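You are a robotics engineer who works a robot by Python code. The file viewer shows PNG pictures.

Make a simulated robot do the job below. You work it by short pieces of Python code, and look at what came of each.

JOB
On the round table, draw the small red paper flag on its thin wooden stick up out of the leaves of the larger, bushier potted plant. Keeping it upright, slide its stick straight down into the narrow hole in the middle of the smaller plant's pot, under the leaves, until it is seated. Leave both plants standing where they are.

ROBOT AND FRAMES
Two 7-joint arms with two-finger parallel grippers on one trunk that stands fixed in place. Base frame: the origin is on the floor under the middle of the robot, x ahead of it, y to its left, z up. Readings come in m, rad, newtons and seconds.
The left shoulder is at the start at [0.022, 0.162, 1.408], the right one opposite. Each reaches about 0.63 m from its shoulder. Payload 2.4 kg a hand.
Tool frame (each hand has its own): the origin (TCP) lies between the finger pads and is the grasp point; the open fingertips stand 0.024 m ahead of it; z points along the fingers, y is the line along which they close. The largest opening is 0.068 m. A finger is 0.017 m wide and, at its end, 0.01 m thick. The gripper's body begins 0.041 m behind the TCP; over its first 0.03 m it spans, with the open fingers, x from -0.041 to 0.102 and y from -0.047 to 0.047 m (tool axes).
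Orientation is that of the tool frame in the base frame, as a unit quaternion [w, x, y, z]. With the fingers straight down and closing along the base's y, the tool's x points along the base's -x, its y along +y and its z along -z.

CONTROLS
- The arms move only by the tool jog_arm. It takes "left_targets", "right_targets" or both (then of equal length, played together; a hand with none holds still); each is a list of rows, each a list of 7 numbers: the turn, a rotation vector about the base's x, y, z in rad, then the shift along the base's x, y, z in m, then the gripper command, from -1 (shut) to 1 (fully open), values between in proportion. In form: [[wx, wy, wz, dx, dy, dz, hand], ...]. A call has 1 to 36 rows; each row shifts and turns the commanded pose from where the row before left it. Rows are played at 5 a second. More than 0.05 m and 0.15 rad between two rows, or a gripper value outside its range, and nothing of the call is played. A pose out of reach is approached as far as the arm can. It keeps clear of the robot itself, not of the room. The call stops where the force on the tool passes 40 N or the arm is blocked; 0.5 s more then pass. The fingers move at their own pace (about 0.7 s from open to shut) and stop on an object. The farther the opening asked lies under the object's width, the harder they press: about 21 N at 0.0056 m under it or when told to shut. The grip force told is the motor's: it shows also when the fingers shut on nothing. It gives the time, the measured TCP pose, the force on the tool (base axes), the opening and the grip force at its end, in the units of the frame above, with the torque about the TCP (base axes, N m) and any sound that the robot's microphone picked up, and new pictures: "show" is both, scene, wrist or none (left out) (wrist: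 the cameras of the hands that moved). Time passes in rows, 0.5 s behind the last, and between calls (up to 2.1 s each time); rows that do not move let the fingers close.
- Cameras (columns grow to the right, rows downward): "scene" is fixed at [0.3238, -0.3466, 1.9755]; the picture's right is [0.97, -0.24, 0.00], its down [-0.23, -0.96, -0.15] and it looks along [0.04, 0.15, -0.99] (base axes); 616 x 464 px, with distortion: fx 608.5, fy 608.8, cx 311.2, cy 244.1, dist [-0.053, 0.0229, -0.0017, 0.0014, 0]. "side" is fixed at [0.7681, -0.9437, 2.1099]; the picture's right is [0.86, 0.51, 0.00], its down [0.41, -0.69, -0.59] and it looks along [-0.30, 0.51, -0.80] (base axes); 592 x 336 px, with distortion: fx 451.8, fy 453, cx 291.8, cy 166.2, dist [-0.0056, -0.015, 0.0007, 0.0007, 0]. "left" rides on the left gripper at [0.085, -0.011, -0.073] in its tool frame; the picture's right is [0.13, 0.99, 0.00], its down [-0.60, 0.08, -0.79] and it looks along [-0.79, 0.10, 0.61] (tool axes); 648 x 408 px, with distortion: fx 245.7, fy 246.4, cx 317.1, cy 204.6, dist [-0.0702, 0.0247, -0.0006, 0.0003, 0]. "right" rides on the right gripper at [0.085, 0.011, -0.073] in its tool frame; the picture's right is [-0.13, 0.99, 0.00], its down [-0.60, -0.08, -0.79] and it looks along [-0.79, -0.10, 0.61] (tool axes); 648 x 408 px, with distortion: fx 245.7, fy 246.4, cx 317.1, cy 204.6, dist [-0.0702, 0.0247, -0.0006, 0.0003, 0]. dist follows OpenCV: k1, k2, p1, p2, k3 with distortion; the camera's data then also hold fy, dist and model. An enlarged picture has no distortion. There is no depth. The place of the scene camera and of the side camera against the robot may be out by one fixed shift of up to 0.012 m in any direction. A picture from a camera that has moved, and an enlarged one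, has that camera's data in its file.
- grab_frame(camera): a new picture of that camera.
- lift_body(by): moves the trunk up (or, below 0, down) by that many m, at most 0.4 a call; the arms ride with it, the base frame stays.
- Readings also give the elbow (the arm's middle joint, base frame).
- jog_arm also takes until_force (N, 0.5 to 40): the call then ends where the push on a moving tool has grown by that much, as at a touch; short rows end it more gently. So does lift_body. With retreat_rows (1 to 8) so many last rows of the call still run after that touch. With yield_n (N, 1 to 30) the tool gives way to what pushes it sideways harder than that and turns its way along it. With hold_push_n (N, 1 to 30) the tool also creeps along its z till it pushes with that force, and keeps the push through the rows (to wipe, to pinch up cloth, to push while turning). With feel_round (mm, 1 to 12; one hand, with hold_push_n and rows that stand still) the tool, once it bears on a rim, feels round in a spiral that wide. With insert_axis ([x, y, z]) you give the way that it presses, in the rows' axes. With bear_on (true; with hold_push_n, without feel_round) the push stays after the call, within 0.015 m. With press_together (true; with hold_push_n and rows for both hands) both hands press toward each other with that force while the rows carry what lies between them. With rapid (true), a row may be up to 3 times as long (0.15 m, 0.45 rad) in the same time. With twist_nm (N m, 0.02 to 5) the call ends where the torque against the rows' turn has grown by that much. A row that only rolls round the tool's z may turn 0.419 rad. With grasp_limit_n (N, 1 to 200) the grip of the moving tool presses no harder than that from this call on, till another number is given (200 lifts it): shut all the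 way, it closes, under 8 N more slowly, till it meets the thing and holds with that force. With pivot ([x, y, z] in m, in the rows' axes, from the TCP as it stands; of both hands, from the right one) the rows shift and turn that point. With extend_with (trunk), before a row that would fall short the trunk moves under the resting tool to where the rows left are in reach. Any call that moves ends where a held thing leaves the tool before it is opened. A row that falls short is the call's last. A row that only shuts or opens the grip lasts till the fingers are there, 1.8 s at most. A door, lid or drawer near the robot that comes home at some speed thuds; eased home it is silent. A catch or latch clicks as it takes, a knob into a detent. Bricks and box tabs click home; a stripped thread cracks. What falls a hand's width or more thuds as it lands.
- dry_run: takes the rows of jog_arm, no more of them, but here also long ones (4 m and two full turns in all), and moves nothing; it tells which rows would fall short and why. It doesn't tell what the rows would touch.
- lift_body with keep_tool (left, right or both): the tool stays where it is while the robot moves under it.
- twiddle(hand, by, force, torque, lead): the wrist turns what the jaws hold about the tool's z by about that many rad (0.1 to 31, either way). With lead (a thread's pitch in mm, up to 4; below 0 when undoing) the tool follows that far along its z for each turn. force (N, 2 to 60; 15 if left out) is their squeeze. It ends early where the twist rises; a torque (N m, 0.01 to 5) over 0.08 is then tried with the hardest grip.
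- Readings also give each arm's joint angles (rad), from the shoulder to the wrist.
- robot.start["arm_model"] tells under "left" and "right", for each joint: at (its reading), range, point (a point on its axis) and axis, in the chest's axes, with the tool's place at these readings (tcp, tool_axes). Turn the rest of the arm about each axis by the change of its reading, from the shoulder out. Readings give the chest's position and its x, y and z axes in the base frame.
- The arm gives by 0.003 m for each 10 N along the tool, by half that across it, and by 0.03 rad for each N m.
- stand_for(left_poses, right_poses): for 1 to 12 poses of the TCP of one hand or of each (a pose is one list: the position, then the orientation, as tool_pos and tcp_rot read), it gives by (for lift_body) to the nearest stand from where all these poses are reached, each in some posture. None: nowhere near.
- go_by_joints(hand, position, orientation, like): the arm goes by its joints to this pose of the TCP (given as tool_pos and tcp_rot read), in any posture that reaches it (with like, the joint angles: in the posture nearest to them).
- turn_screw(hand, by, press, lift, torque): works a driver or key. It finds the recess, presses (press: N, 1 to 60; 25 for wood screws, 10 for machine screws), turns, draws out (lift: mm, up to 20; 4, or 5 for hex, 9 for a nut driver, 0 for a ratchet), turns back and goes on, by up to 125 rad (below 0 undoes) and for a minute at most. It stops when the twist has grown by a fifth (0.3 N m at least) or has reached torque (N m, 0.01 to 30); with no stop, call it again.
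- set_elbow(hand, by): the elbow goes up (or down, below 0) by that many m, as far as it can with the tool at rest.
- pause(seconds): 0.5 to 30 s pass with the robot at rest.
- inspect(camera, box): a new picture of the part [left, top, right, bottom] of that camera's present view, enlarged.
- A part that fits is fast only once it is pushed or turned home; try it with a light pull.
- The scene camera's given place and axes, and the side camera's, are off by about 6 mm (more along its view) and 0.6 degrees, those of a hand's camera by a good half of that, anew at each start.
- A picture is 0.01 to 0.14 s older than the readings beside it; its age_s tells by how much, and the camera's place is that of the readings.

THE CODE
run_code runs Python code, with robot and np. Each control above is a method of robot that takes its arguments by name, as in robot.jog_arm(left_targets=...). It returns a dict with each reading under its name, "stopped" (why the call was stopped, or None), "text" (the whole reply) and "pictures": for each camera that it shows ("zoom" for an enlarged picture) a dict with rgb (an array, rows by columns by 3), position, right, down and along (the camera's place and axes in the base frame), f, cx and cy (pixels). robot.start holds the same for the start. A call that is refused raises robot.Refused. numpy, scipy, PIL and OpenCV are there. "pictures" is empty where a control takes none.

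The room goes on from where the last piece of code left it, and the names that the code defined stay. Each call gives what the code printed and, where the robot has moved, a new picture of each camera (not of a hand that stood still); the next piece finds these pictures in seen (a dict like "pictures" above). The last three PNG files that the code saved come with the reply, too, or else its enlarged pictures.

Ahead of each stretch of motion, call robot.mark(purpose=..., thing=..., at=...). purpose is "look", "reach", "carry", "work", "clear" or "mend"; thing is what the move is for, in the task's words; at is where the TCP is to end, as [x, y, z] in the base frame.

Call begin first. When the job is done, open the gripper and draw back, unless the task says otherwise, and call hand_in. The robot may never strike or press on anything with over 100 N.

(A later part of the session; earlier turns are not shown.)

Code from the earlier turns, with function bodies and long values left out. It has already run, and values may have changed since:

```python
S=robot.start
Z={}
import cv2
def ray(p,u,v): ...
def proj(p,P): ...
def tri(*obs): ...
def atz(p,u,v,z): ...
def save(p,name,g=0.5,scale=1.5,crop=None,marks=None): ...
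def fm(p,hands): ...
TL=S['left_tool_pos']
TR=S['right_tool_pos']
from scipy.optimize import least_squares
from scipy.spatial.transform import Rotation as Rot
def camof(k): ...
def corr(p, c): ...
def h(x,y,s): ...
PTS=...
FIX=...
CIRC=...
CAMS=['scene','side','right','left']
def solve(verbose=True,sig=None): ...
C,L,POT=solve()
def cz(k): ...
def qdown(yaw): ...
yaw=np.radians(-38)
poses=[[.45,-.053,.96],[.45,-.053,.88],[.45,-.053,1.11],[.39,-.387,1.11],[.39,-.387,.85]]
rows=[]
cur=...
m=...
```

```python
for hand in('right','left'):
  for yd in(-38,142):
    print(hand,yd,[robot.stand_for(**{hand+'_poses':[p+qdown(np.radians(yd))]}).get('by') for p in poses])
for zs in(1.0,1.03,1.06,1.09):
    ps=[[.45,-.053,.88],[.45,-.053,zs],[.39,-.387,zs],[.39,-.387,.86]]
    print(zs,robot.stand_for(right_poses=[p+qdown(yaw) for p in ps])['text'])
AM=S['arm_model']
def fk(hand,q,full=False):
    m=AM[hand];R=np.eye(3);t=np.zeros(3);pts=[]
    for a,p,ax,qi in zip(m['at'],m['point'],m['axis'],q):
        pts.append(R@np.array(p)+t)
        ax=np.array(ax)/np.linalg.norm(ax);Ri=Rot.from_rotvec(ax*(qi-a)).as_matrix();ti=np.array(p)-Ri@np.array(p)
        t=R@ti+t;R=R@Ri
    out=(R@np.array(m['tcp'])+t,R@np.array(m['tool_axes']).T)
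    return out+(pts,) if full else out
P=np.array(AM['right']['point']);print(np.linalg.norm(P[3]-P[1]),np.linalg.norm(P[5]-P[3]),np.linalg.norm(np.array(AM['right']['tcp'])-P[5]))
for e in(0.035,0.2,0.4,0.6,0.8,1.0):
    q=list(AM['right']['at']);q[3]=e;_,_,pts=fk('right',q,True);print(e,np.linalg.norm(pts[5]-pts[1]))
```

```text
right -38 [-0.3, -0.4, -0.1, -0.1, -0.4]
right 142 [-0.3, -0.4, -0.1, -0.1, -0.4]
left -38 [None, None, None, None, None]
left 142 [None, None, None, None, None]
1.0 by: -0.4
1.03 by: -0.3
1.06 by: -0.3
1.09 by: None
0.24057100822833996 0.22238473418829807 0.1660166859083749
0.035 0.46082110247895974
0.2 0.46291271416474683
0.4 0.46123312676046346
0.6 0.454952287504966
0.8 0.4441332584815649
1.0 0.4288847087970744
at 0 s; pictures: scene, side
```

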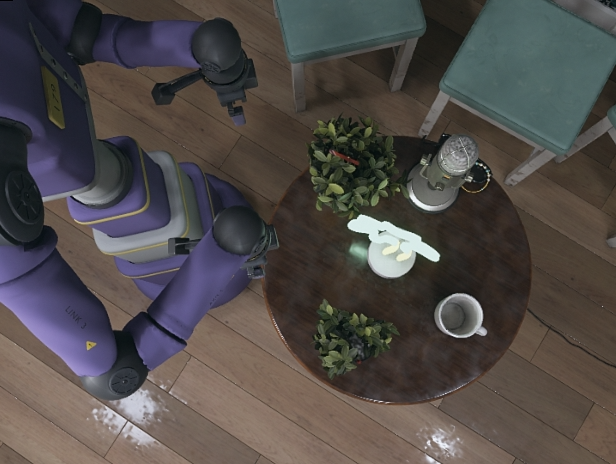

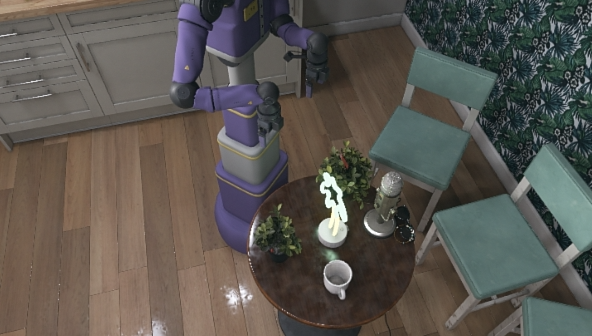

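```python
robot.mark(purpose='reach',thing='red paper flag',at=[.45,-.053,.885])
r=robot.lift_body(by=-0.27,keep_tool='right');print(r['text'])
cur=np.array(r['right_tool_pos']);rows=[]
for i,p in enumerate([[.45,-.053,.97],[.45,-.053,.88],[.45,-.053,1.06],[.45,-.053,1.08],[.45,-.053,1.10],[.39,-.387,1.09],[.39,-.387,.87],[.39,-.387,.85]]):
    rows.append([0,0,yaw if i==0 else 0,*(np.array(p)-cur),0]);cur=np.array(p)
print(robot.dry_run(right_targets=rows)['text'])
```

```text
time_s: 4.7
left_tool_pos: [0.2722, 0.0347, 0.8029]
left_tcp_rot: [-0.008, 0.0, 1.0, -0.001]
left_force: [-0.1, -0.2, 0.5]
left_moment: [-0.03, 0.01, 0.01]
left_grip_width: 0.0677
left_grip_force: 0.1
left_joint angles: [0.148, -0.108, -0.447, 1.89, -0.068, -2.002, 0.428]
left_elbow: [0.0773, 0.1231, 0.9046]
right_tool_pos: [0.2527, -0.2089, 1.0648]
right_tcp_rot: [-0.001, 0.0, 1.0, 0.0]
right_force: [0.4, -0.5, -0.2]
right_moment: [-0.03, 0.01, 0.03]
right_grip_width: 0.0677
right_grip_force: 0.0
right_joint angles: [1.419, 1.19, -0.826, 2.32, 1.878, -2.009, 1.164]
right_elbow: [0.1507, -0.3772, 1.1264]
trunk travel left (down, up): [-0.351, 0.498]
chest position: [0.0245, -0.0017, 1.1396]
chest axes: [[0.9961, 0.0001, -0.0885], [0.0, 1.0, 0.0017], [0.0885, -0.0017, 0.9961]]
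every row is in reach
at 5 s; pictures: scene, left, side
```

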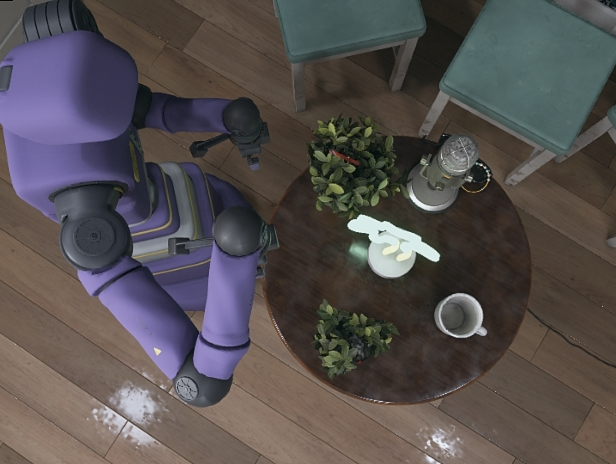

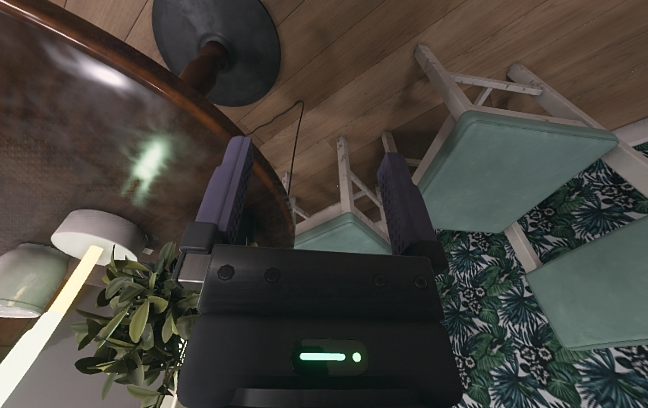

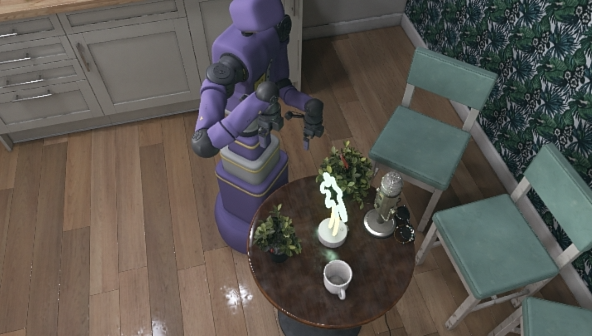

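```python
Z['sc_lh2']=robot.inspect(camera='scene',box=[215,120,290,176])['pictures']['zoom']
Z['side_lh2']=robot.inspect(camera='side',box=[280,105,350,155])['pictures']['zoom']
Z['r_small0']=robot.inspect(camera='right',box=[175,78,265,135])['pictures']['zoom']
TL2=np.array(r['left_tool_pos'])
def Rq(q): return Rot.from_quat([q[1],q[2],q[3],q[0]])
def g_of(w): return float(np.clip(2*w/0.068-1,-1,1))
def path_rows(pts,rv,g0,g1,n):
    # smooth path through pts (first = present place), turn rv and grip spread over it
    from scipy.interpolate import PchipInterpolator
    pts=np.array(pts,float);s=np.r_[0,np.cumsum(np.linalg.norm(np.diff(pts,axis=0),axis=1))];s/=s[-1]
    f=PchipInterpolator(s,pts);t=np.linspace(0,1,n+1);e=0.35*t+0.65*(t*t*(3-2*t));Q=f(e)
    return [[*(np.array(rv)*(e[i+1]-e[i])).tolist(),*(Q[i+1]-Q[i]).tolist(),float(g0+(g1-g0)*e[i+1])] for i in range(n)]
cmd=np.array(r['right_tool_pos']);goal=np.array([.4504,-.0531,.965])
GO=g_of(.028)
rows=path_rows([cmd,[.37,-.112,1.025],goal],[0,0,yaw],1,GO,12)
robot.mark(purpose='reach',thing='red paper flag',at=[.4504,-.0531,.885])
r=robot.jog_arm(right_targets=rows,show='none');print(r['text'])
Z['r_pre']=robot.inspect(camera='right',box=[200,40,430,200])['pictures']['zoom']
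H={'pre':r}
Z['r_prefull']=robot.grab_frame(camera='right')['pictures']['right']
save(Z['r_pre'],'a.png',0.7,2,marks=[proj(cz('r_pre'),L[n]) for n in('stick','stB','oT','oB')])
```

```text
time_s: 8.3
left_tool_pos: [0.2722, 0.0352, 0.8026]
left_tcp_rot: [-0.008, 0.0, 1.0, -0.001]
left_force: [0.2, -0.7, 0.2]
left_moment: [-0.01, -0.01, -0.02]
left_grip_width: 0.0677
left_grip_force: 0.0
left_joint angles: [0.148, -0.112, -0.452, 1.906, -0.072, -2.018, 0.429]
left_elbow: [0.08, 0.1235, 0.9]
right_tool_pos: [0.4484, -0.0512, 0.967]
right_tcp_rot: [0.0, 0.326, 0.945, 0.001]
right_force: [-0.3, -0.3, -0.9]
right_moment: [-0.04, -0.02, 0.0]
right_grip_width: 0.0282
right_grip_force: 0.1
right_joint angles: [1.597, 0.271, -1.461, 1.133, 1.478, -1.625, 1.52]
right_elbow: [0.2784, -0.1997, 1.1251]
right joints allow a turn about the tool's z of: [1.571, -4.363]
trunk travel left (down, up): [-0.351, 0.498]
chest position: [0.0268, 0.0002, 1.1364]
chest axes: [[0.9958, 0.0001, -0.0914], [0.0, 1.0, 0.0004], [0.0914, -0.0004, 0.9958]]
at 8 s; pictures: scene, right, side, a.png
```

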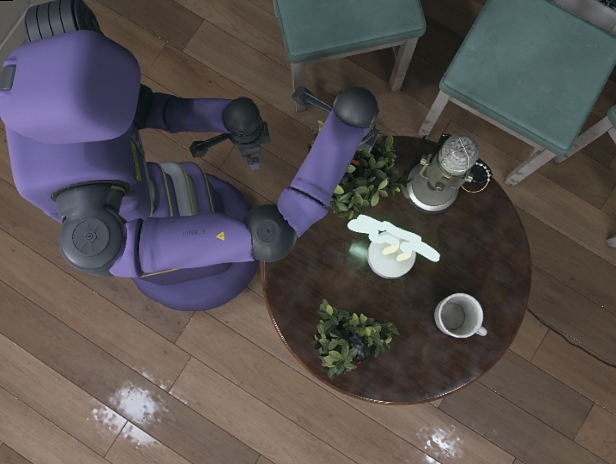

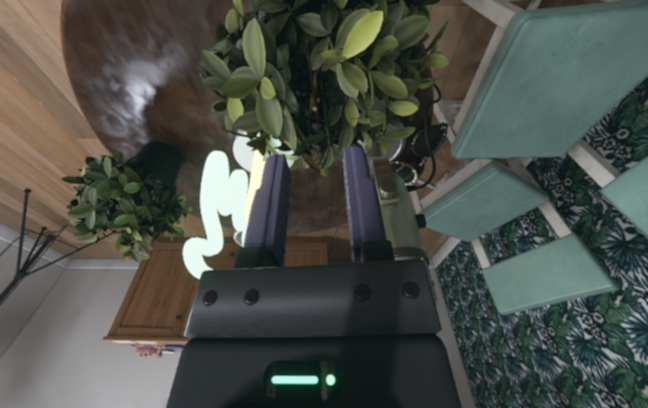

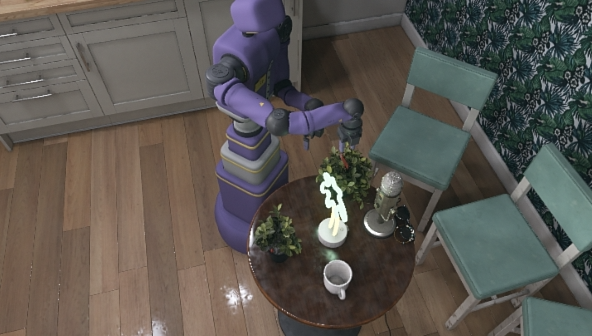

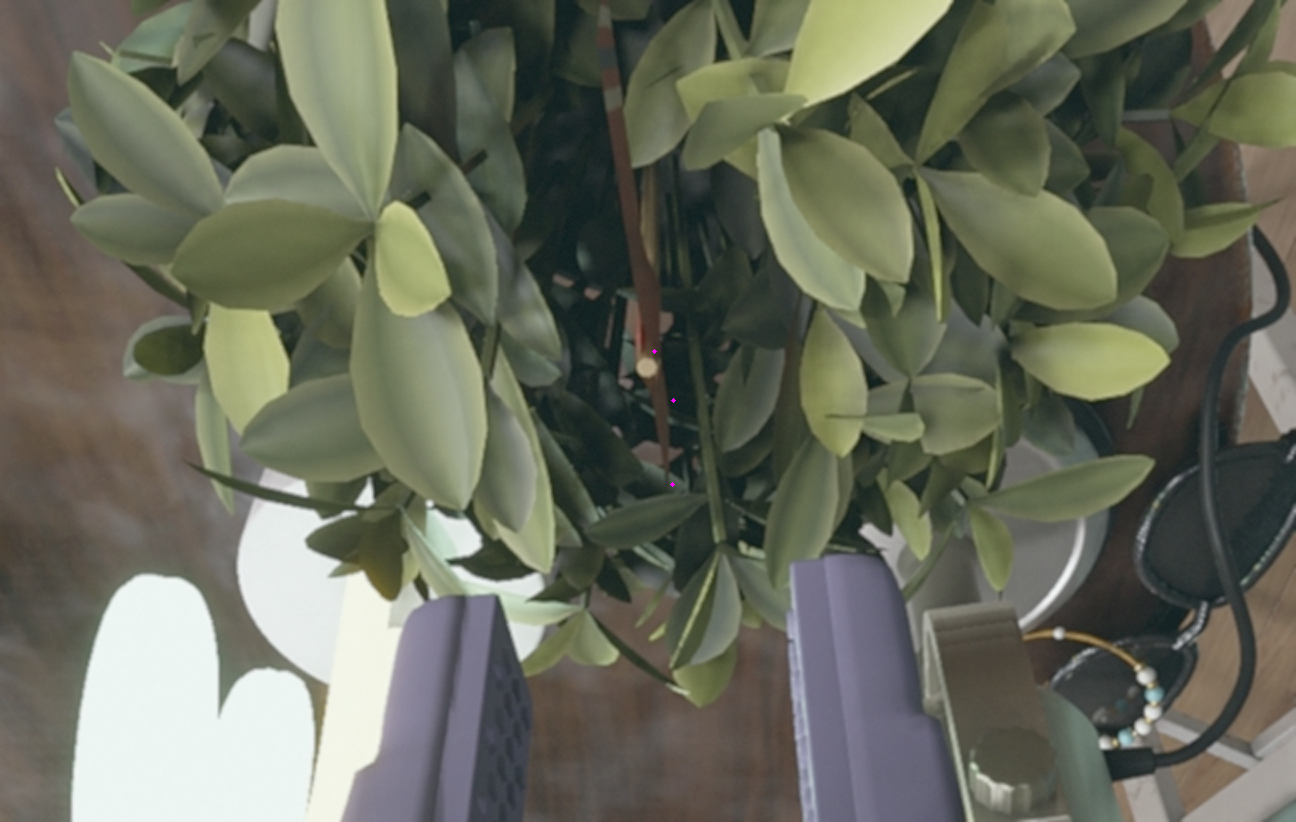

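```python
Z['r_pot1']=robot.inspect(camera='right',box=[95,130,205,215])['pictures']['zoom']
Z['side_pre']=robot.inspect(camera='side',box=[310,130,390,175])['pictures']['zoom']
Z['r_pre2']=robot.inspect(camera='right',box=[260,20,370,130])['pictures']['zoom']
def toolpt(r,v,hand='right'): return np.array(r[hand+'_tool_pos'])+Rq(r[hand+'_tcp_rot']).apply(v)
def tips(r,hand='right'):
    w=r[hand+'_grip_width']/2
    return [toolpt(r,[dx,s*w,.024],hand) for s in(-1,1) for dx in(-.0085,.0085)]
save(Z['r_pot1'],'a.png',0.5,2)
save(Z['side_pre'],'b.png',0.7,2,marks=[proj(cz('side_pre'),t) for t in tips(r)])
save(Z['r_pre2'],'c.png',0.55,2,marks=[proj(cz('r_pre2'),L['stick']-[0,0,d]) for d in np.arange(0,.16,.02)])
print([np.round(proj(cz('r_pre'),t)*2) for t in tips(r)])
print(Z['r_pot1']['position'],Z['r_pre']['position'],toolpt(r,[.085,.011,-.073]))
```

```text
[array([537., 692.]), array([502., 572.]), array([792., 668.]), array([785., 543.])]
[0.388  0.0083 1.0388] [0.388  0.0083 1.0388] [0.38821418 0.00973069 1.04007612]
at 8 s; pictures: a.png, b.png, c.png
```

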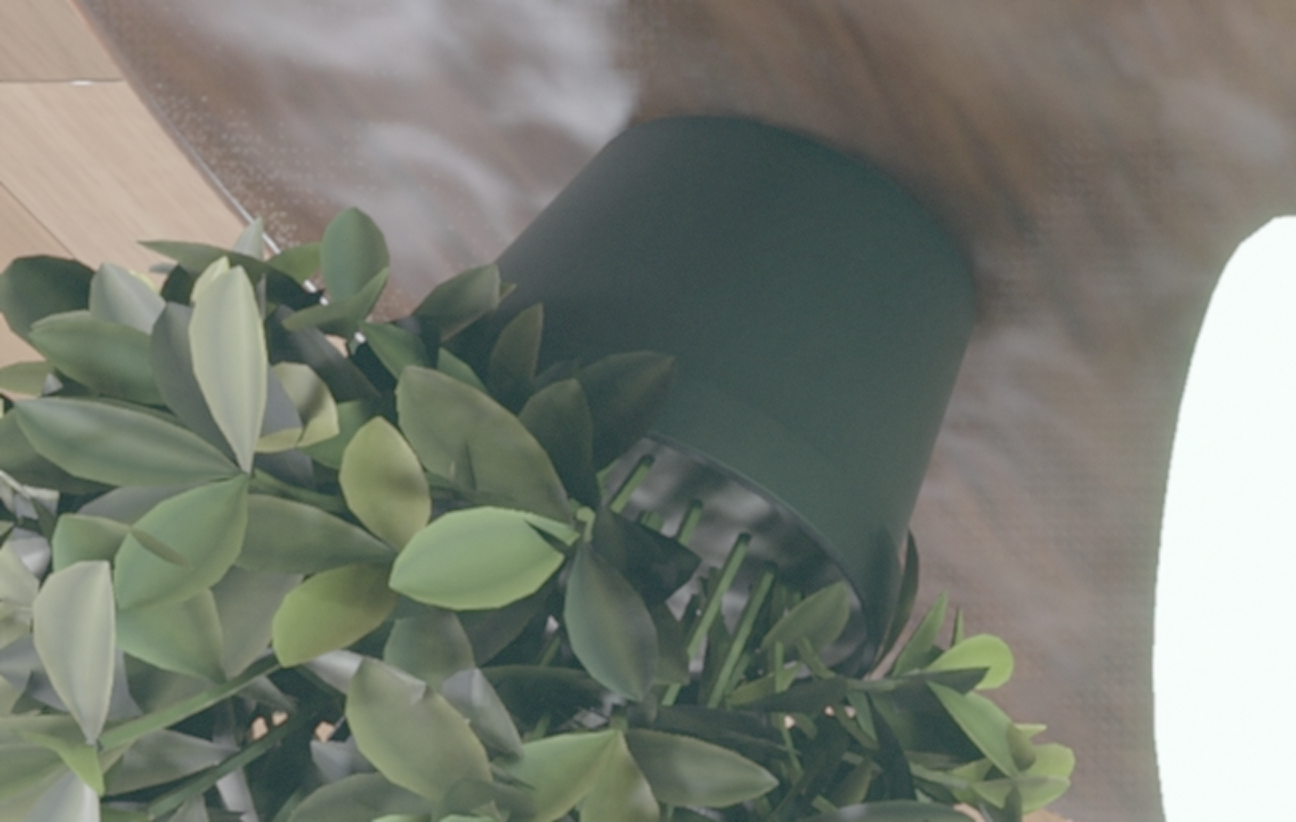

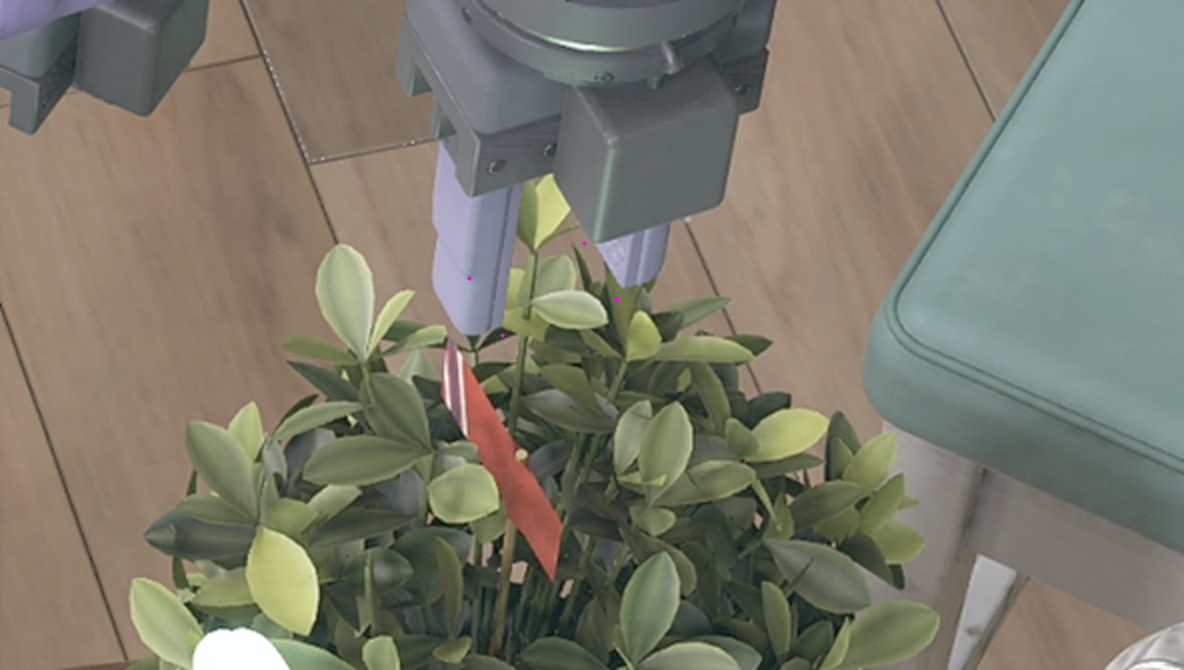

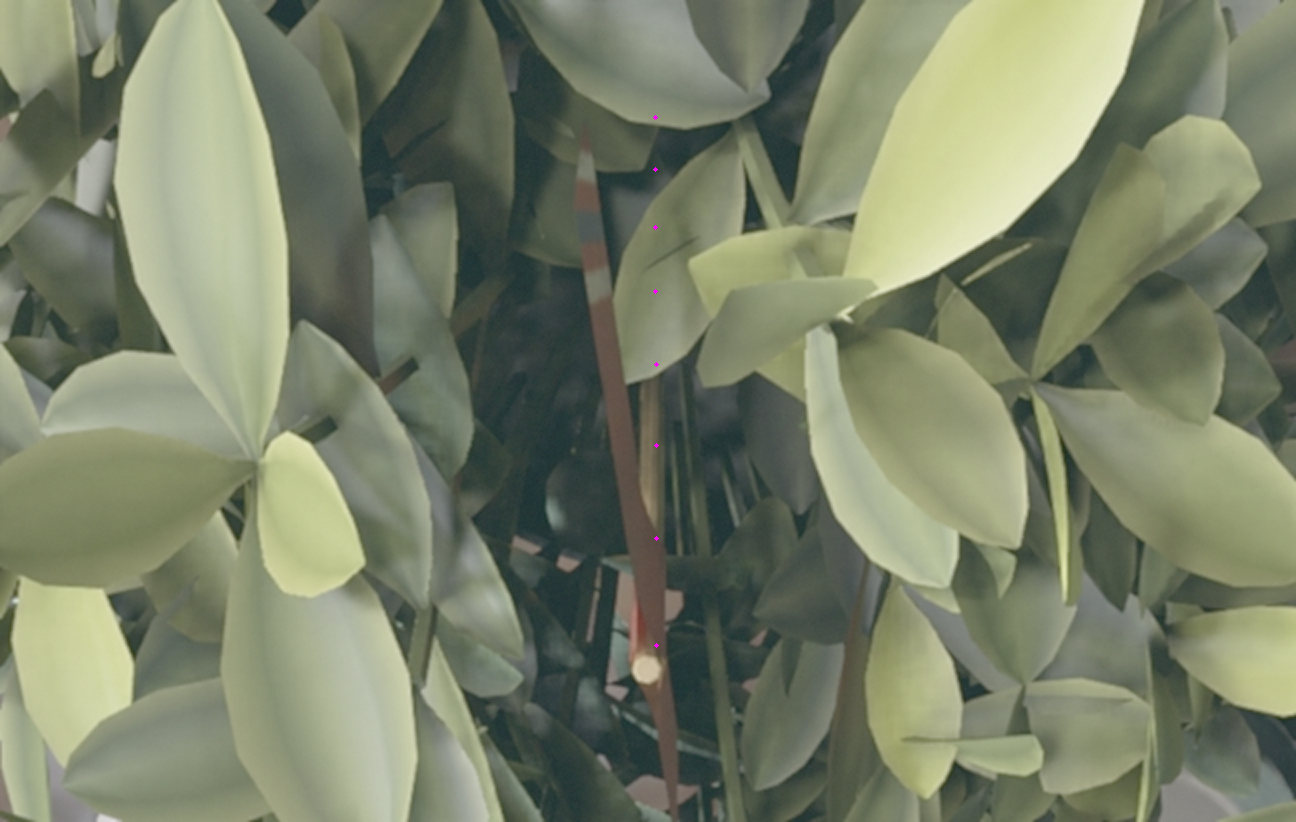

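```python
PTS['stick']+=[('r_pre2',*h(646,668,2)),('side_pre',*h(521,455,2))]
PTS['oT']+=[('r_pre',*h(668,487,2))]
PTS['stT']=[('sc_flag',116,108),('side_flag',233,123)]
PTS['stB']=[('sc_flag',114,147),('r_flag',404,178),('l_flag',357,193),('r_pre2',*h(585,128,2))]
CIRC['base']+=[('r_pot1',[h(*a,2) for a in[(650,120),(700,114),(760,121),(820,141),(880,172),(930,213),(965,257)]])]
CIRC['rim']+=[('r_pot1',[h(*a,2) for a in[(660,434),(700,452),(750,481),(800,519),(840,566),(862,610)]])]
w=r['right_grip_width']/2
FIX+=[(toolpt(r,[-.0075,-w,.0225]),'side_pre',*h(498,329,2)),(toolpt(r,[-.0075,w,.0225]),'side_pre',*h(625,287,2)),
      (toolpt(r,[.0075,-w,.0225]),'r_pre',*h(497,596,2)),(toolpt(r,[.0075,w,.0225]),'r_pre',*h(792,562,2))]
C,L,POT=solve()
print('stick in tool',Rq(r['right_tcp_rot']).inv().apply(L['stick']-np.array(r['right_tool_pos'])))
```

```text
stick sc_flag [-0. -0.]
stick side_flag [-0.1  0. ]
stick r_flag [-0.1 -0. ]
stick r_pre2 [ 0. -0.]
stick side_pre [ 0.1 -0.1]
stT sc_flag [-0.1  0.1]
stT side_flag [ 0.2 -0. ]
stB sc_flag [0.1 0.3]
stB r_flag [-0.2  0.1]
stB l_flag [0.  0.4]
stB r_pre2 [-0.  -0.9]
oT sc_flag [-0.4 -0.4]
oT side_flag [-0.2  0.4]
oT r_pre [0.2 0.3]
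oB sc_flag [-0.   0.1]
oB side_flag [ 0.1 -0. ]
berry sc_s3 [ 0.1 -0.1]
berry side_s2 [-0.1  0. ]
button sc_lamp [0.1 0.2]
button side_lamp [-0.2  0. ]
button r_lamp [0.2 0.5]
button l_small [ 0.2 -0.3]
fix sc_lh [-1.  -2.4]
fix side_h [-0.1 -2.2]
fix side_h [-1.7  0.8]
fix sc_rh [ 1.  -1.3]
fix side_pre [ 1.4 -0.9]
fix side_pre [-1.1  0.4]
fix r_pre [1.2 0.1]
fix r_pre [-0.1  0.5]
rim side_s2 [ 0.2  0.3  0.2  0.   0.1 -0.3]
rim l_small [ 0.1  0.2 -0.1  0.3  0.3 -0.2]
rim sc_s3 [-0.   0.1 -0.1 -0.  -0.2]
rim r_pot1 [ 0.2  0.3  0.1 -0.1 -0.7 -1.1]
base side_s2 [ 0.2  0.3 -0.5 -0.4 -0.2  0.2  0.2]
base l_small [-0.2  0.4  0.4  0.  -0.8  0. ]
base r_pot1 [-0.5 -0.4 -0.2 -0.1  0.3  0.4  0.8]
scene [-0.0083 -0.0015 -0.0058 -0.0158 -0.0044 -0.0115]
side [ 0.0012 -0.0018  0.0054 -0.002  -0.001  -0.0023]
right [ 0.0016 -0.0013 -0.0017  0.002  -0.0035  0.0047]
left [-0.0015  0.0013 -0.0016  0.0007 -0.005  -0.0008]
stick [ 0.4501 -0.055   0.8865] [0.0008 0.001  0.0015]
stT [ 0.4199 -0.0305  0.8824] [0.0009 0.0015 0.0025]
stB [ 0.4201 -0.0315  0.8634] [0.0009 0.001  0.0017]
oT [ 0.4665 -0.0673  0.8859] [0.0008 0.001  0.0016]
oB [ 0.4672 -0.0682  0.865 ] [0.0009 0.0014 0.0025]
berry [ 0.3877 -0.4269  0.7943] [0.0014 0.0016 0.0028]
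button [ 0.534  -0.215   0.7395] [0.0012 0.0012 0.0021]
pot cx cy zr rr zb rb [ 0.3891 -0.3888  0.7831  0.0418  0.7027  0.0324] [0.0012 0.0014 0.0019 0.0004 0.0023 0.0005]
stick in tool [-0.00372618 -0.0021123   0.0805062 ]
at 8 s; pictures: none, as the robot has not moved
```

```python
cur=np.array(r['right_tool_pos']);goal=np.array([.4501,-.055,.884])
rows=path_rows([cur,[goal[0],goal[1],.93],goal],[0,0,0],GO,GO,8)
r=robot.jog_arm(right_targets=rows,until_force=3,show='none');print(r['text']);H['down']=r
Z['r_down']=robot.inspect(camera='right',box=[220,110,420,260])['pictures']['zoom']
Z['side_down']=robot.inspect(camera='side',box=[315,135,385,178])['pictures']['zoom']
save(Z['r_down'],'a.png',0.55,1.7,marks=[proj(cz('r_down'),L[n]) for n in('stick','stB','oT','oB')])
save(Z['side_down'],'b.png',0.7,1.7)
print('stick in tool',Rq(r['right_tcp_rot']).inv().apply(L['stick']-np.array(r['right_tool_pos'])))
```

```text
time_s: 10.6
left_tool_pos: [0.2724, 0.0351, 0.8026]
left_tcp_rot: [-0.008, 0.0, 1.0, -0.001]
left_force: [-0.6, -0.4, 0.2]
left_moment: [-0.03, 0.0, -0.01]
left_grip_width: 0.0677
left_grip_force: 0.1
left_joint angles: [0.148, -0.112, -0.452, 1.906, -0.072, -2.018, 0.429]
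left_elbow: [0.08, 0.1235, 0.9]
right_tool_pos: [0.4516, -0.0544, 0.9281]
right_tcp_rot: [-0.001, 0.326, 0.945, 0.002]
right_force: [0.5, -1.4, 0.0]
right_moment: [0.0, 0.0, 0.01]
right_grip_width: 0.0282
right_grip_force: 0.0
right_joint angles: [1.515, 0.264, -1.48, 1.091, 1.424, -1.552, 1.487]
right_elbow: [0.2788, -0.1973, 1.1049]
right joints allow a turn about the tool's z of: [1.571, -4.363]
trunk travel left (down, up): [-0.349, 0.5]
chest position: [0.0269, 0.0001, 1.1364]
chest axes: [[0.9958, 0.0001, -0.0915], [0.0, 1.0, 0.0005], [0.0915, -0.0005, 0.9958]]
stopped in row 5 (right hand): the force on the tool changed by as much as was asked; the commanded pose now lies on the row's line, as far along as the tool got
stick in tool [ 0.00068573 -0.00154395  0.04161024]
at 11 s; pictures: scene, right, side, a.png, b.png
```

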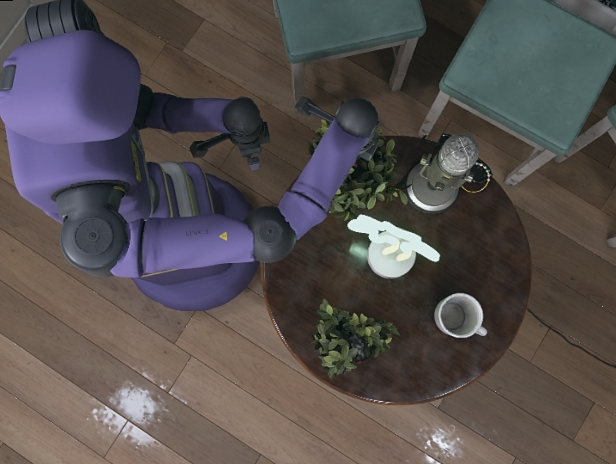

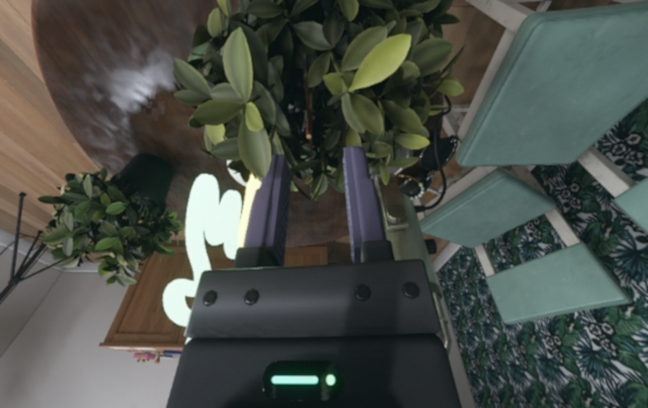

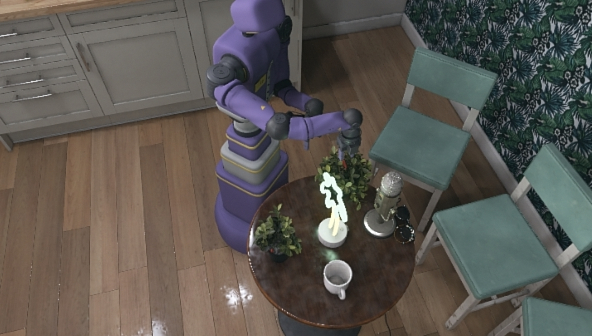

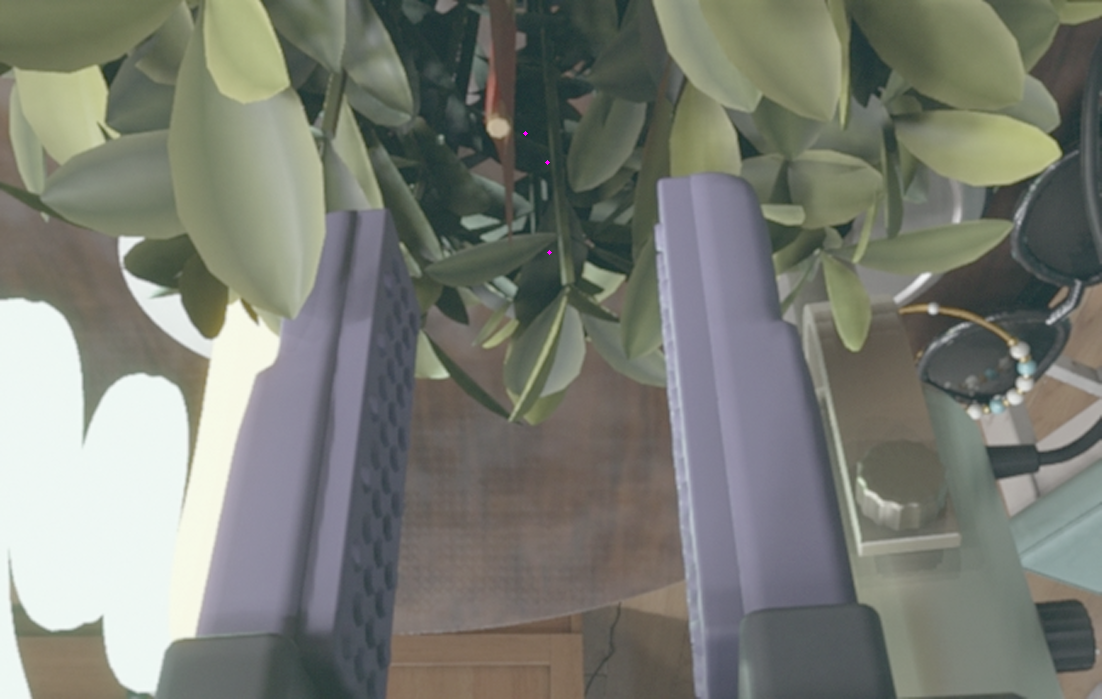

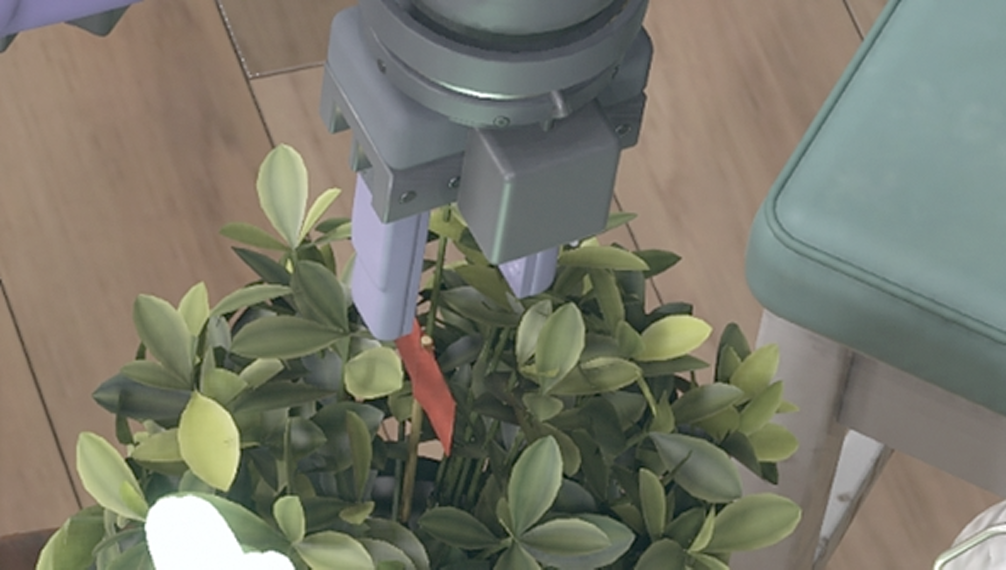

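```python
Z['side_down2']=robot.inspect(camera='side',box=[310,130,390,175])['pictures']['zoom']
Z['side_big2']=robot.inspect(camera='side',box=[305,130,395,215])['pictures']['zoom']
Z['sc_big2']=robot.inspect(camera='scene',box=[295,105,415,225])['pictures']['zoom']
def ana(a,b):
    A=cv2.cvtColor(a['rgb'],cv2.COLOR_RGB2GRAY);B=cv2.cvtColor(b['rgb'],cv2.COLOR_RGB2GRAY);return np.dstack([A,B,B])
save(ana(Z['side_pre'],Z['side_down2']),'a.png',0.7,2)
save(ana(Z['side_big'],Z['side_big2']),'b.png',0.7,2)
save(ana(Z['sc_big'],Z['sc_big2']),'c.png',0.7,1.8)
```

```text
at 11 s; pictures: a.png, b.png, c.png
```

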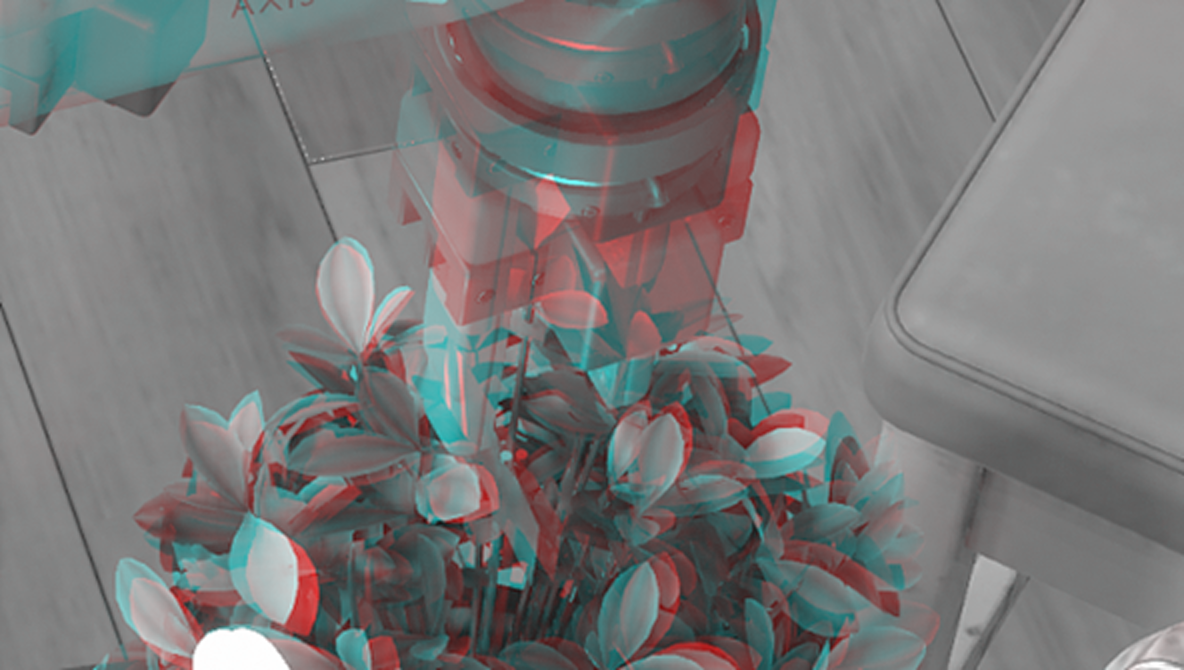

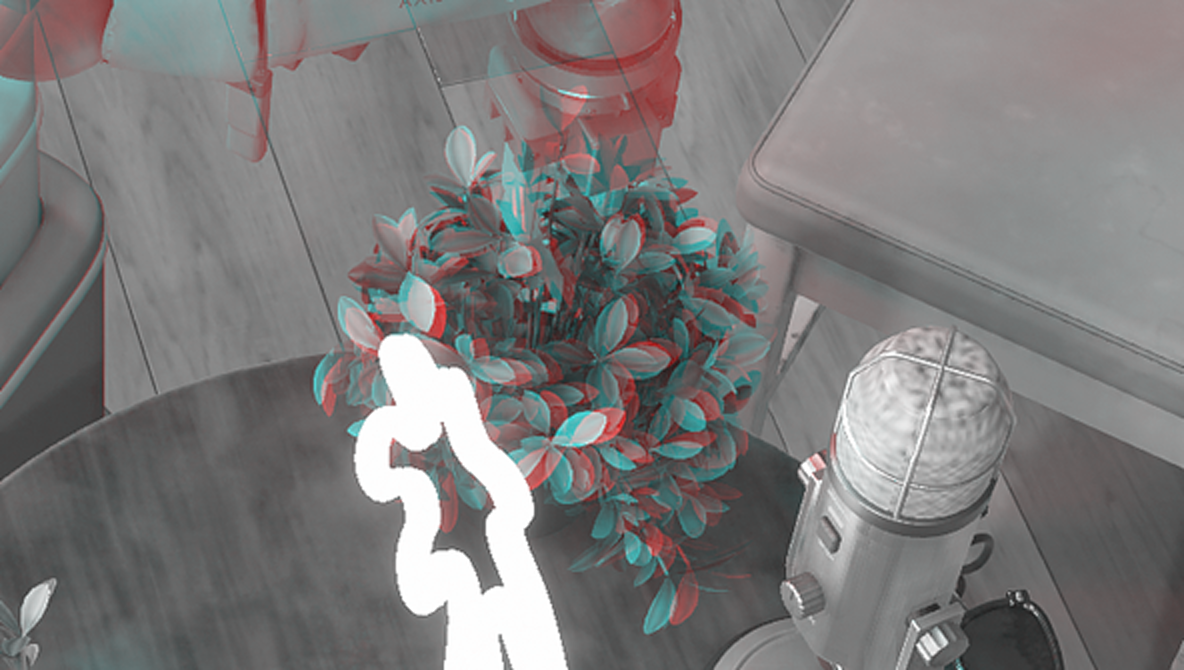

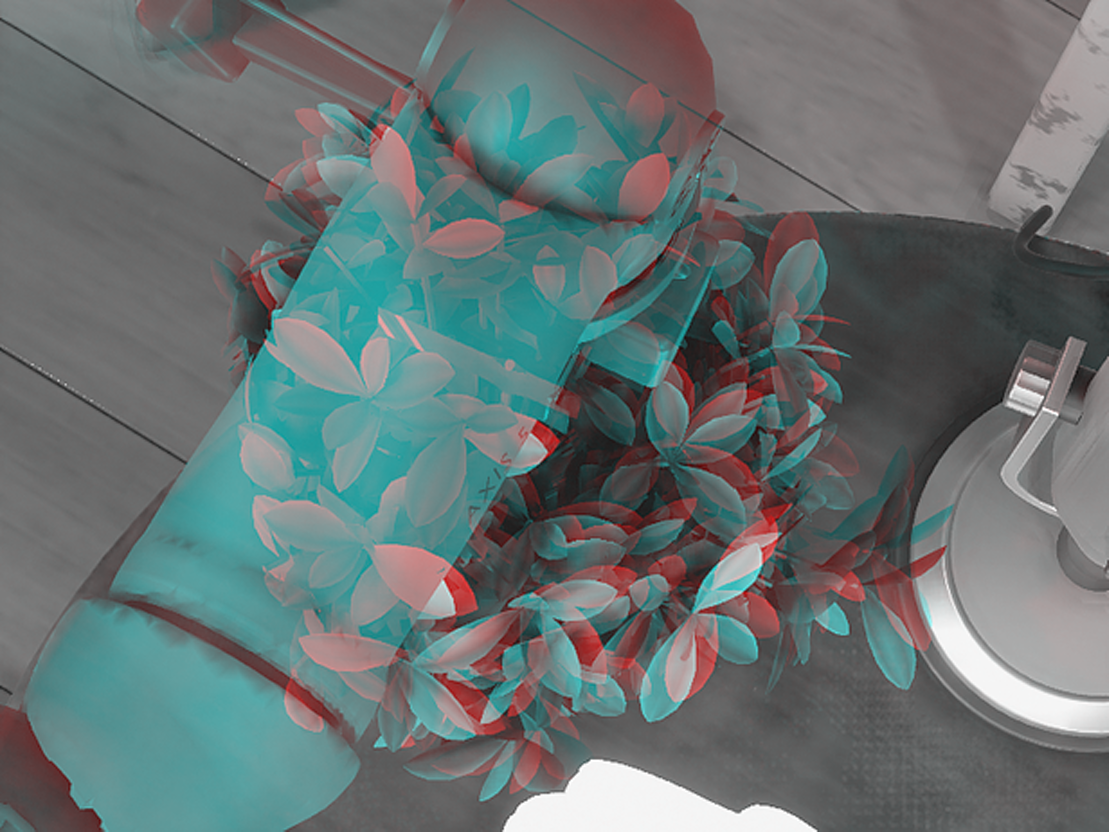

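```python
save(Z['sc_big'],'a.png',0.65,3,crop=(110,20,530,330))
save(Z['side_flag'],'b.png',0.65,2.2)
Z['r_down_wide']=robot.inspect(camera='right',box=[170,0,470,200])['pictures']['zoom']
save(Z['r_down_wide'],'c.png',0.6,2)
```

```text
at 11 s; pictures: a.png, b.png, c.png
```

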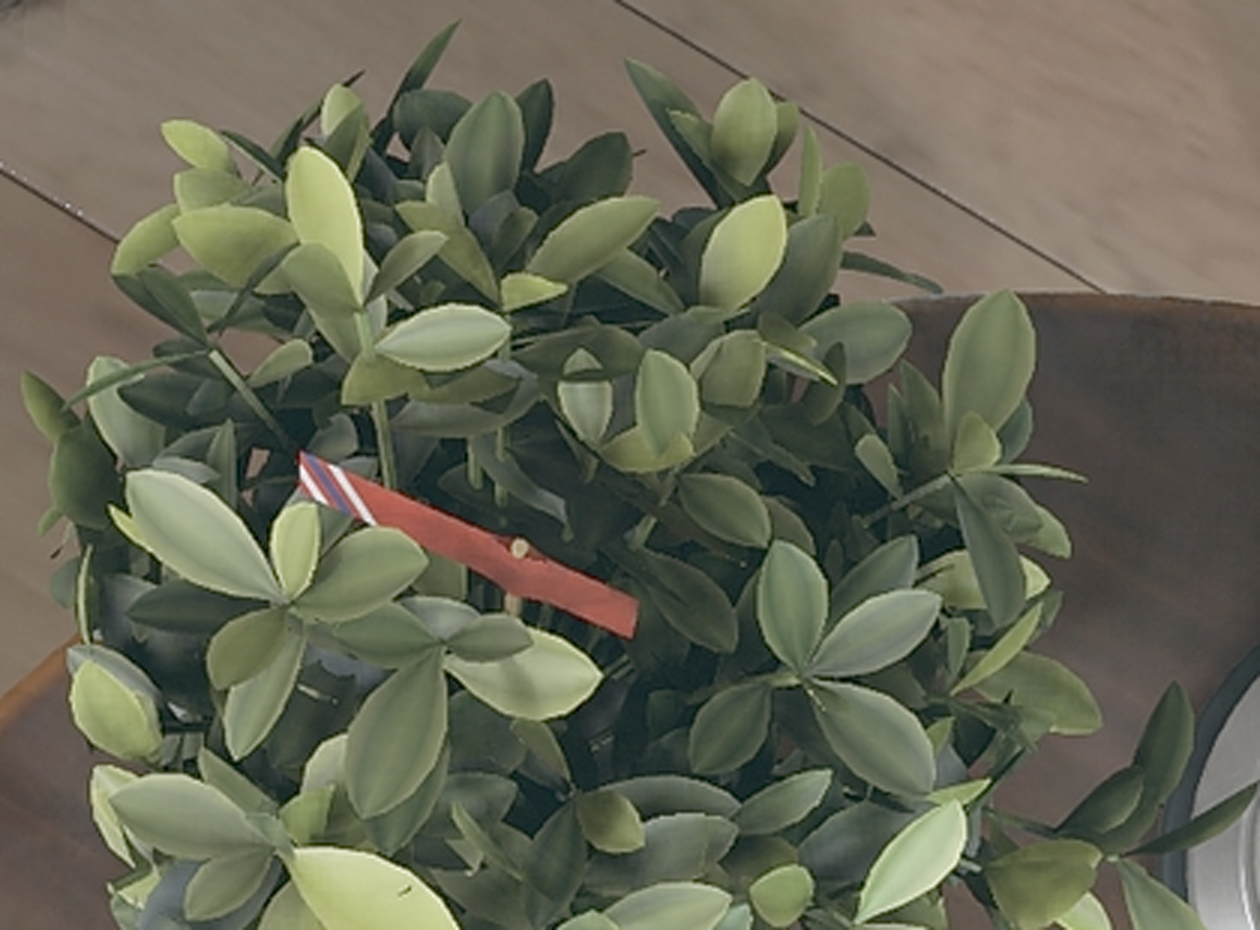

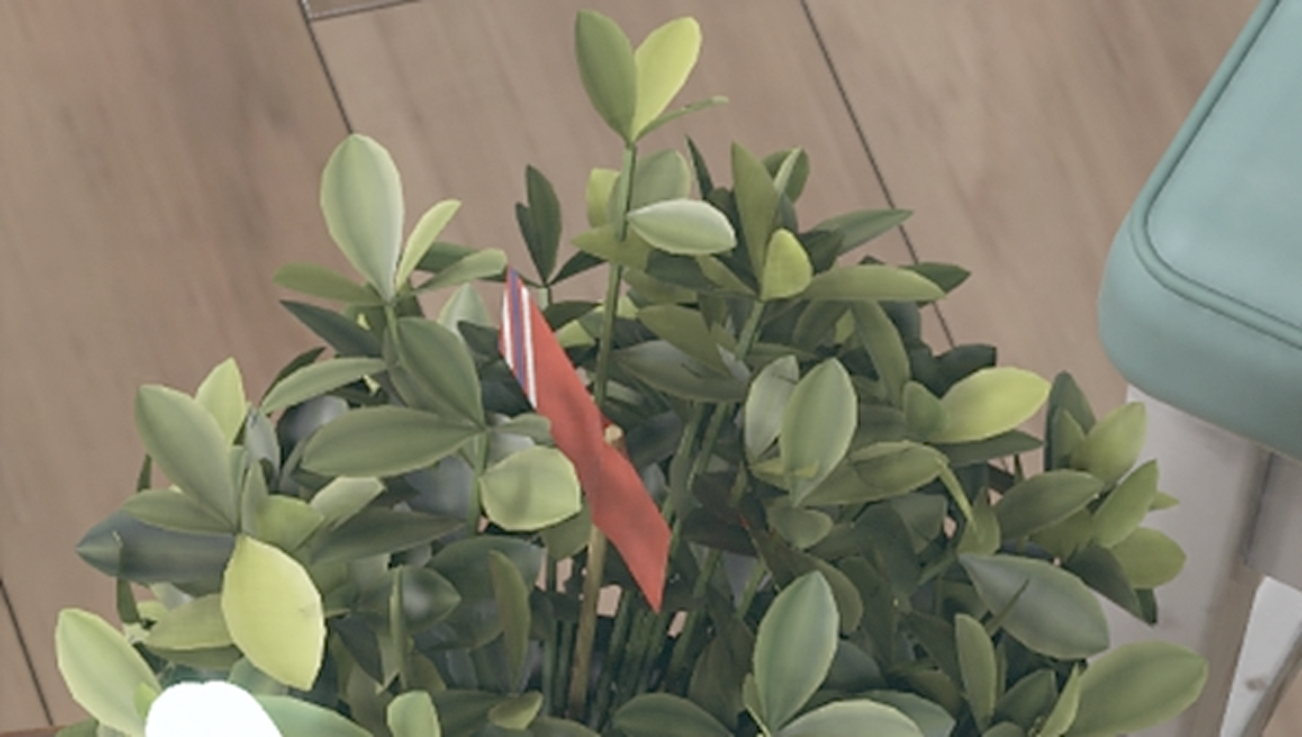

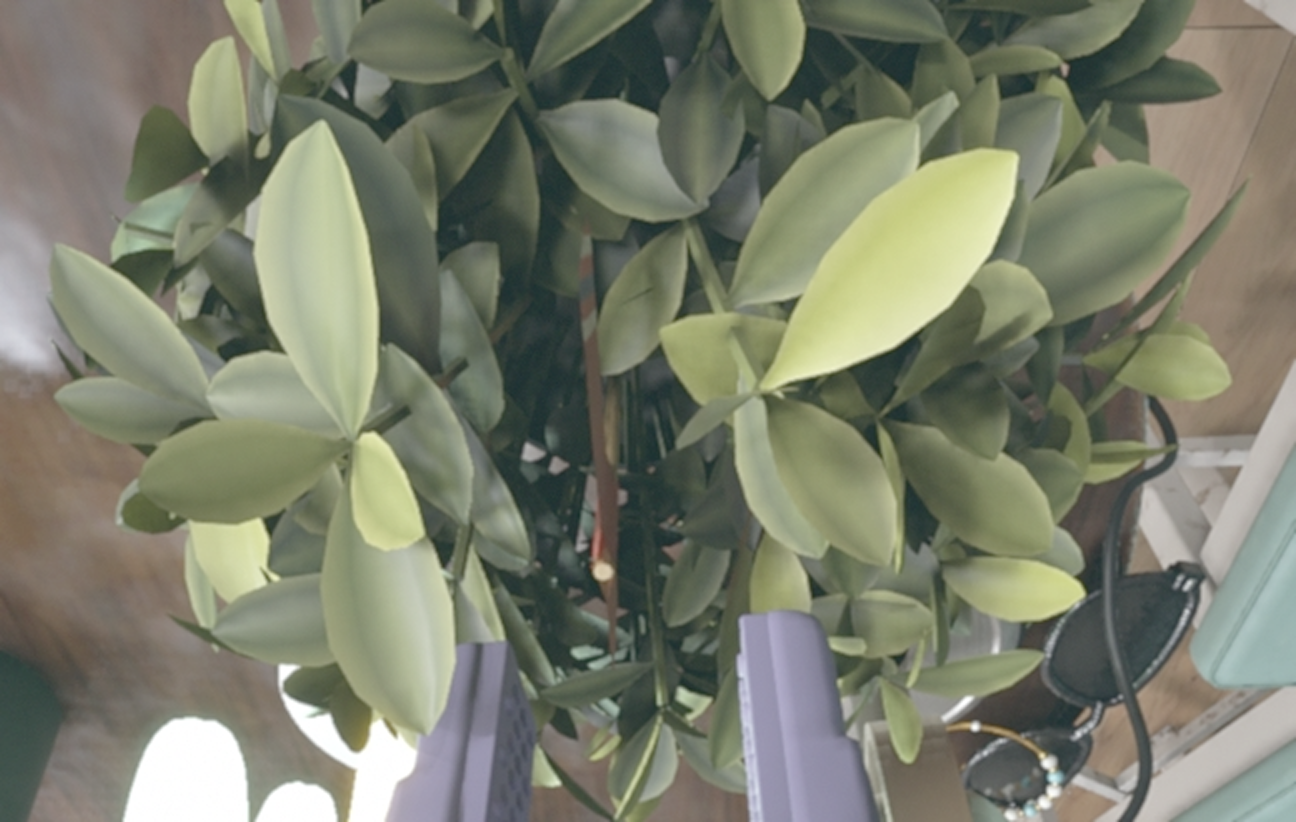

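```python
def sb(x,y): u,v=h(x,y,3);return (cz('sc_big'),u+110,v+20)
def sf(x,y): return (cz('side_flag'),*h(x,y,2.2))
LV={'tall bright':((305,148),(695,18)),'tall 2':((285,250),(580,12)),'tall 3':((446,235),(727,99)),'tall pale':((510,325),(735,240)),'tall low':((345,403),(573,240)),'tall node':((363,305),(632,143)),
'L pale':((127,472),(355,134)),'L small':((300,500),(461,202)),'L toflag':((427,560),(505,257)),'L 4':((213,686),(275,272)),'L node':((285,603),(390,300)),
'L2 bright':((602,675),(545,527)),'L2 dark':((532,640),(551,432)),'L2 3':((365,817),(302,465)),'L2 node':((443,648),(485,428)),
'R pale':((650,350),(835,360)),'R 2':((580,350),(792,357)),'R low':((600,455),(752,470)),'FR':((775,540),(820,572)),'FR node':((805,678),(775,730))}
Rt=Rq(r['right_tcp_rot']);T=np.array(r['right_tool_pos'])
LP={}
for n,(a,b) in LV.items():
    X,e=tri(sb(*a),sf(*b));LP[n]=X
    print(f'{n:12s}',X,e[0],' tool',np.round(Rt.inv().apply(X-T)*1000),' rel stick',np.round(Rt.inv().apply(X-L['stick'])*1000))
```

```text
tall bright  [0.4292 0.01   0.9107] 0.0002  tool [57. 37. 18.]  rel stick [ 57.  38. -24.]
tall 2       [ 0.4193 -0.0128  0.9304] 0.0012  tool [51. 13. -2.]  rel stick [ 50.  14. -44.]
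tall 3       [ 0.4455 -0.0139  0.9255] 0.0002  tool [30. 28.  3.]  rel stick [ 29.  30. -39.]
tall pale    [ 0.4544 -0.0245  0.9065] 0.0001  tool [16. 25. 22.]  rel stick [ 15.  27. -20.]
tall low     [ 0.4277 -0.0265  0.8912] 0.0  tool [36.  7. 37.]  rel stick [35.  9. -5.]
tall node    [ 0.432  -0.017   0.9091] 0.0003  tool [38. 17. 19.]  rel stick [ 38.  19. -22.]
L pale       [ 0.3903 -0.0328  0.9016] 0.0001  tool [ 61. -21.  27.]  rel stick [ 61. -19. -15.]
L small      [ 0.4151 -0.0468  0.9148] 0.0004  tool [ 33. -17.  13.]  rel stick [ 33. -15. -28.]
L toflag     [ 0.4307 -0.0647  0.9303] 0.0005  tool [ 10. -21.  -2.]  rel stick [  9. -19. -44.]
L 4          [ 0.3953 -0.0721  0.9114] 0.0003  tool [ 33. -49.  17.]  rel stick [ 33. -47. -25.]
L node       [ 0.4102 -0.0585  0.8991] 0.0001  tool [ 30. -29.  29.]  rel stick [ 29. -27. -13.]
L2 bright    [ 0.4542 -0.0831  0.8982] 0.003  tool [-20. -21.  30.]  rel stick [-21. -20. -12.]
L2 dark      [ 0.4463 -0.0748  0.9068] 0.0005  tool [ -8. -19.  21.]  rel stick [ -9. -18. -20.]
L2 3         [ 0.4142 -0.0957  0.9004] 0.0003  tool [  4. -56.  28.]  rel stick [  3. -54. -14.]
L2 node      [ 0.4336 -0.0698  0.8937] 0.0002  tool [  5. -23.  34.]  rel stick [  4. -22.  -7.]
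R pale       [ 0.4765 -0.0306  0.8965] 0.0002  tool [-5. 34. 32.]  rel stick [ -6.  36. -10.]
R 2          [ 0.4673 -0.0245  0.8843] 0.0002  tool [ 6. 33. 44.]  rel stick [ 5. 35.  2.]
R low        [ 0.4684 -0.0383  0.8703] 0.0  tool [-3. 23. 58.]  rel stick [-4. 24. 16.]
FR           [ 0.4905 -0.0626  0.8861] 0.0001  tool [-36.  17.  42.]  rel stick [-37.  19.   0.]
FR node      [ 0.4933 -0.0808  0.8665] 0.0007  tool [-49.   5.  61.]  rel stick [-50.   6.  20.]
at 11 s; pictures: none, as the robot has not moved
```

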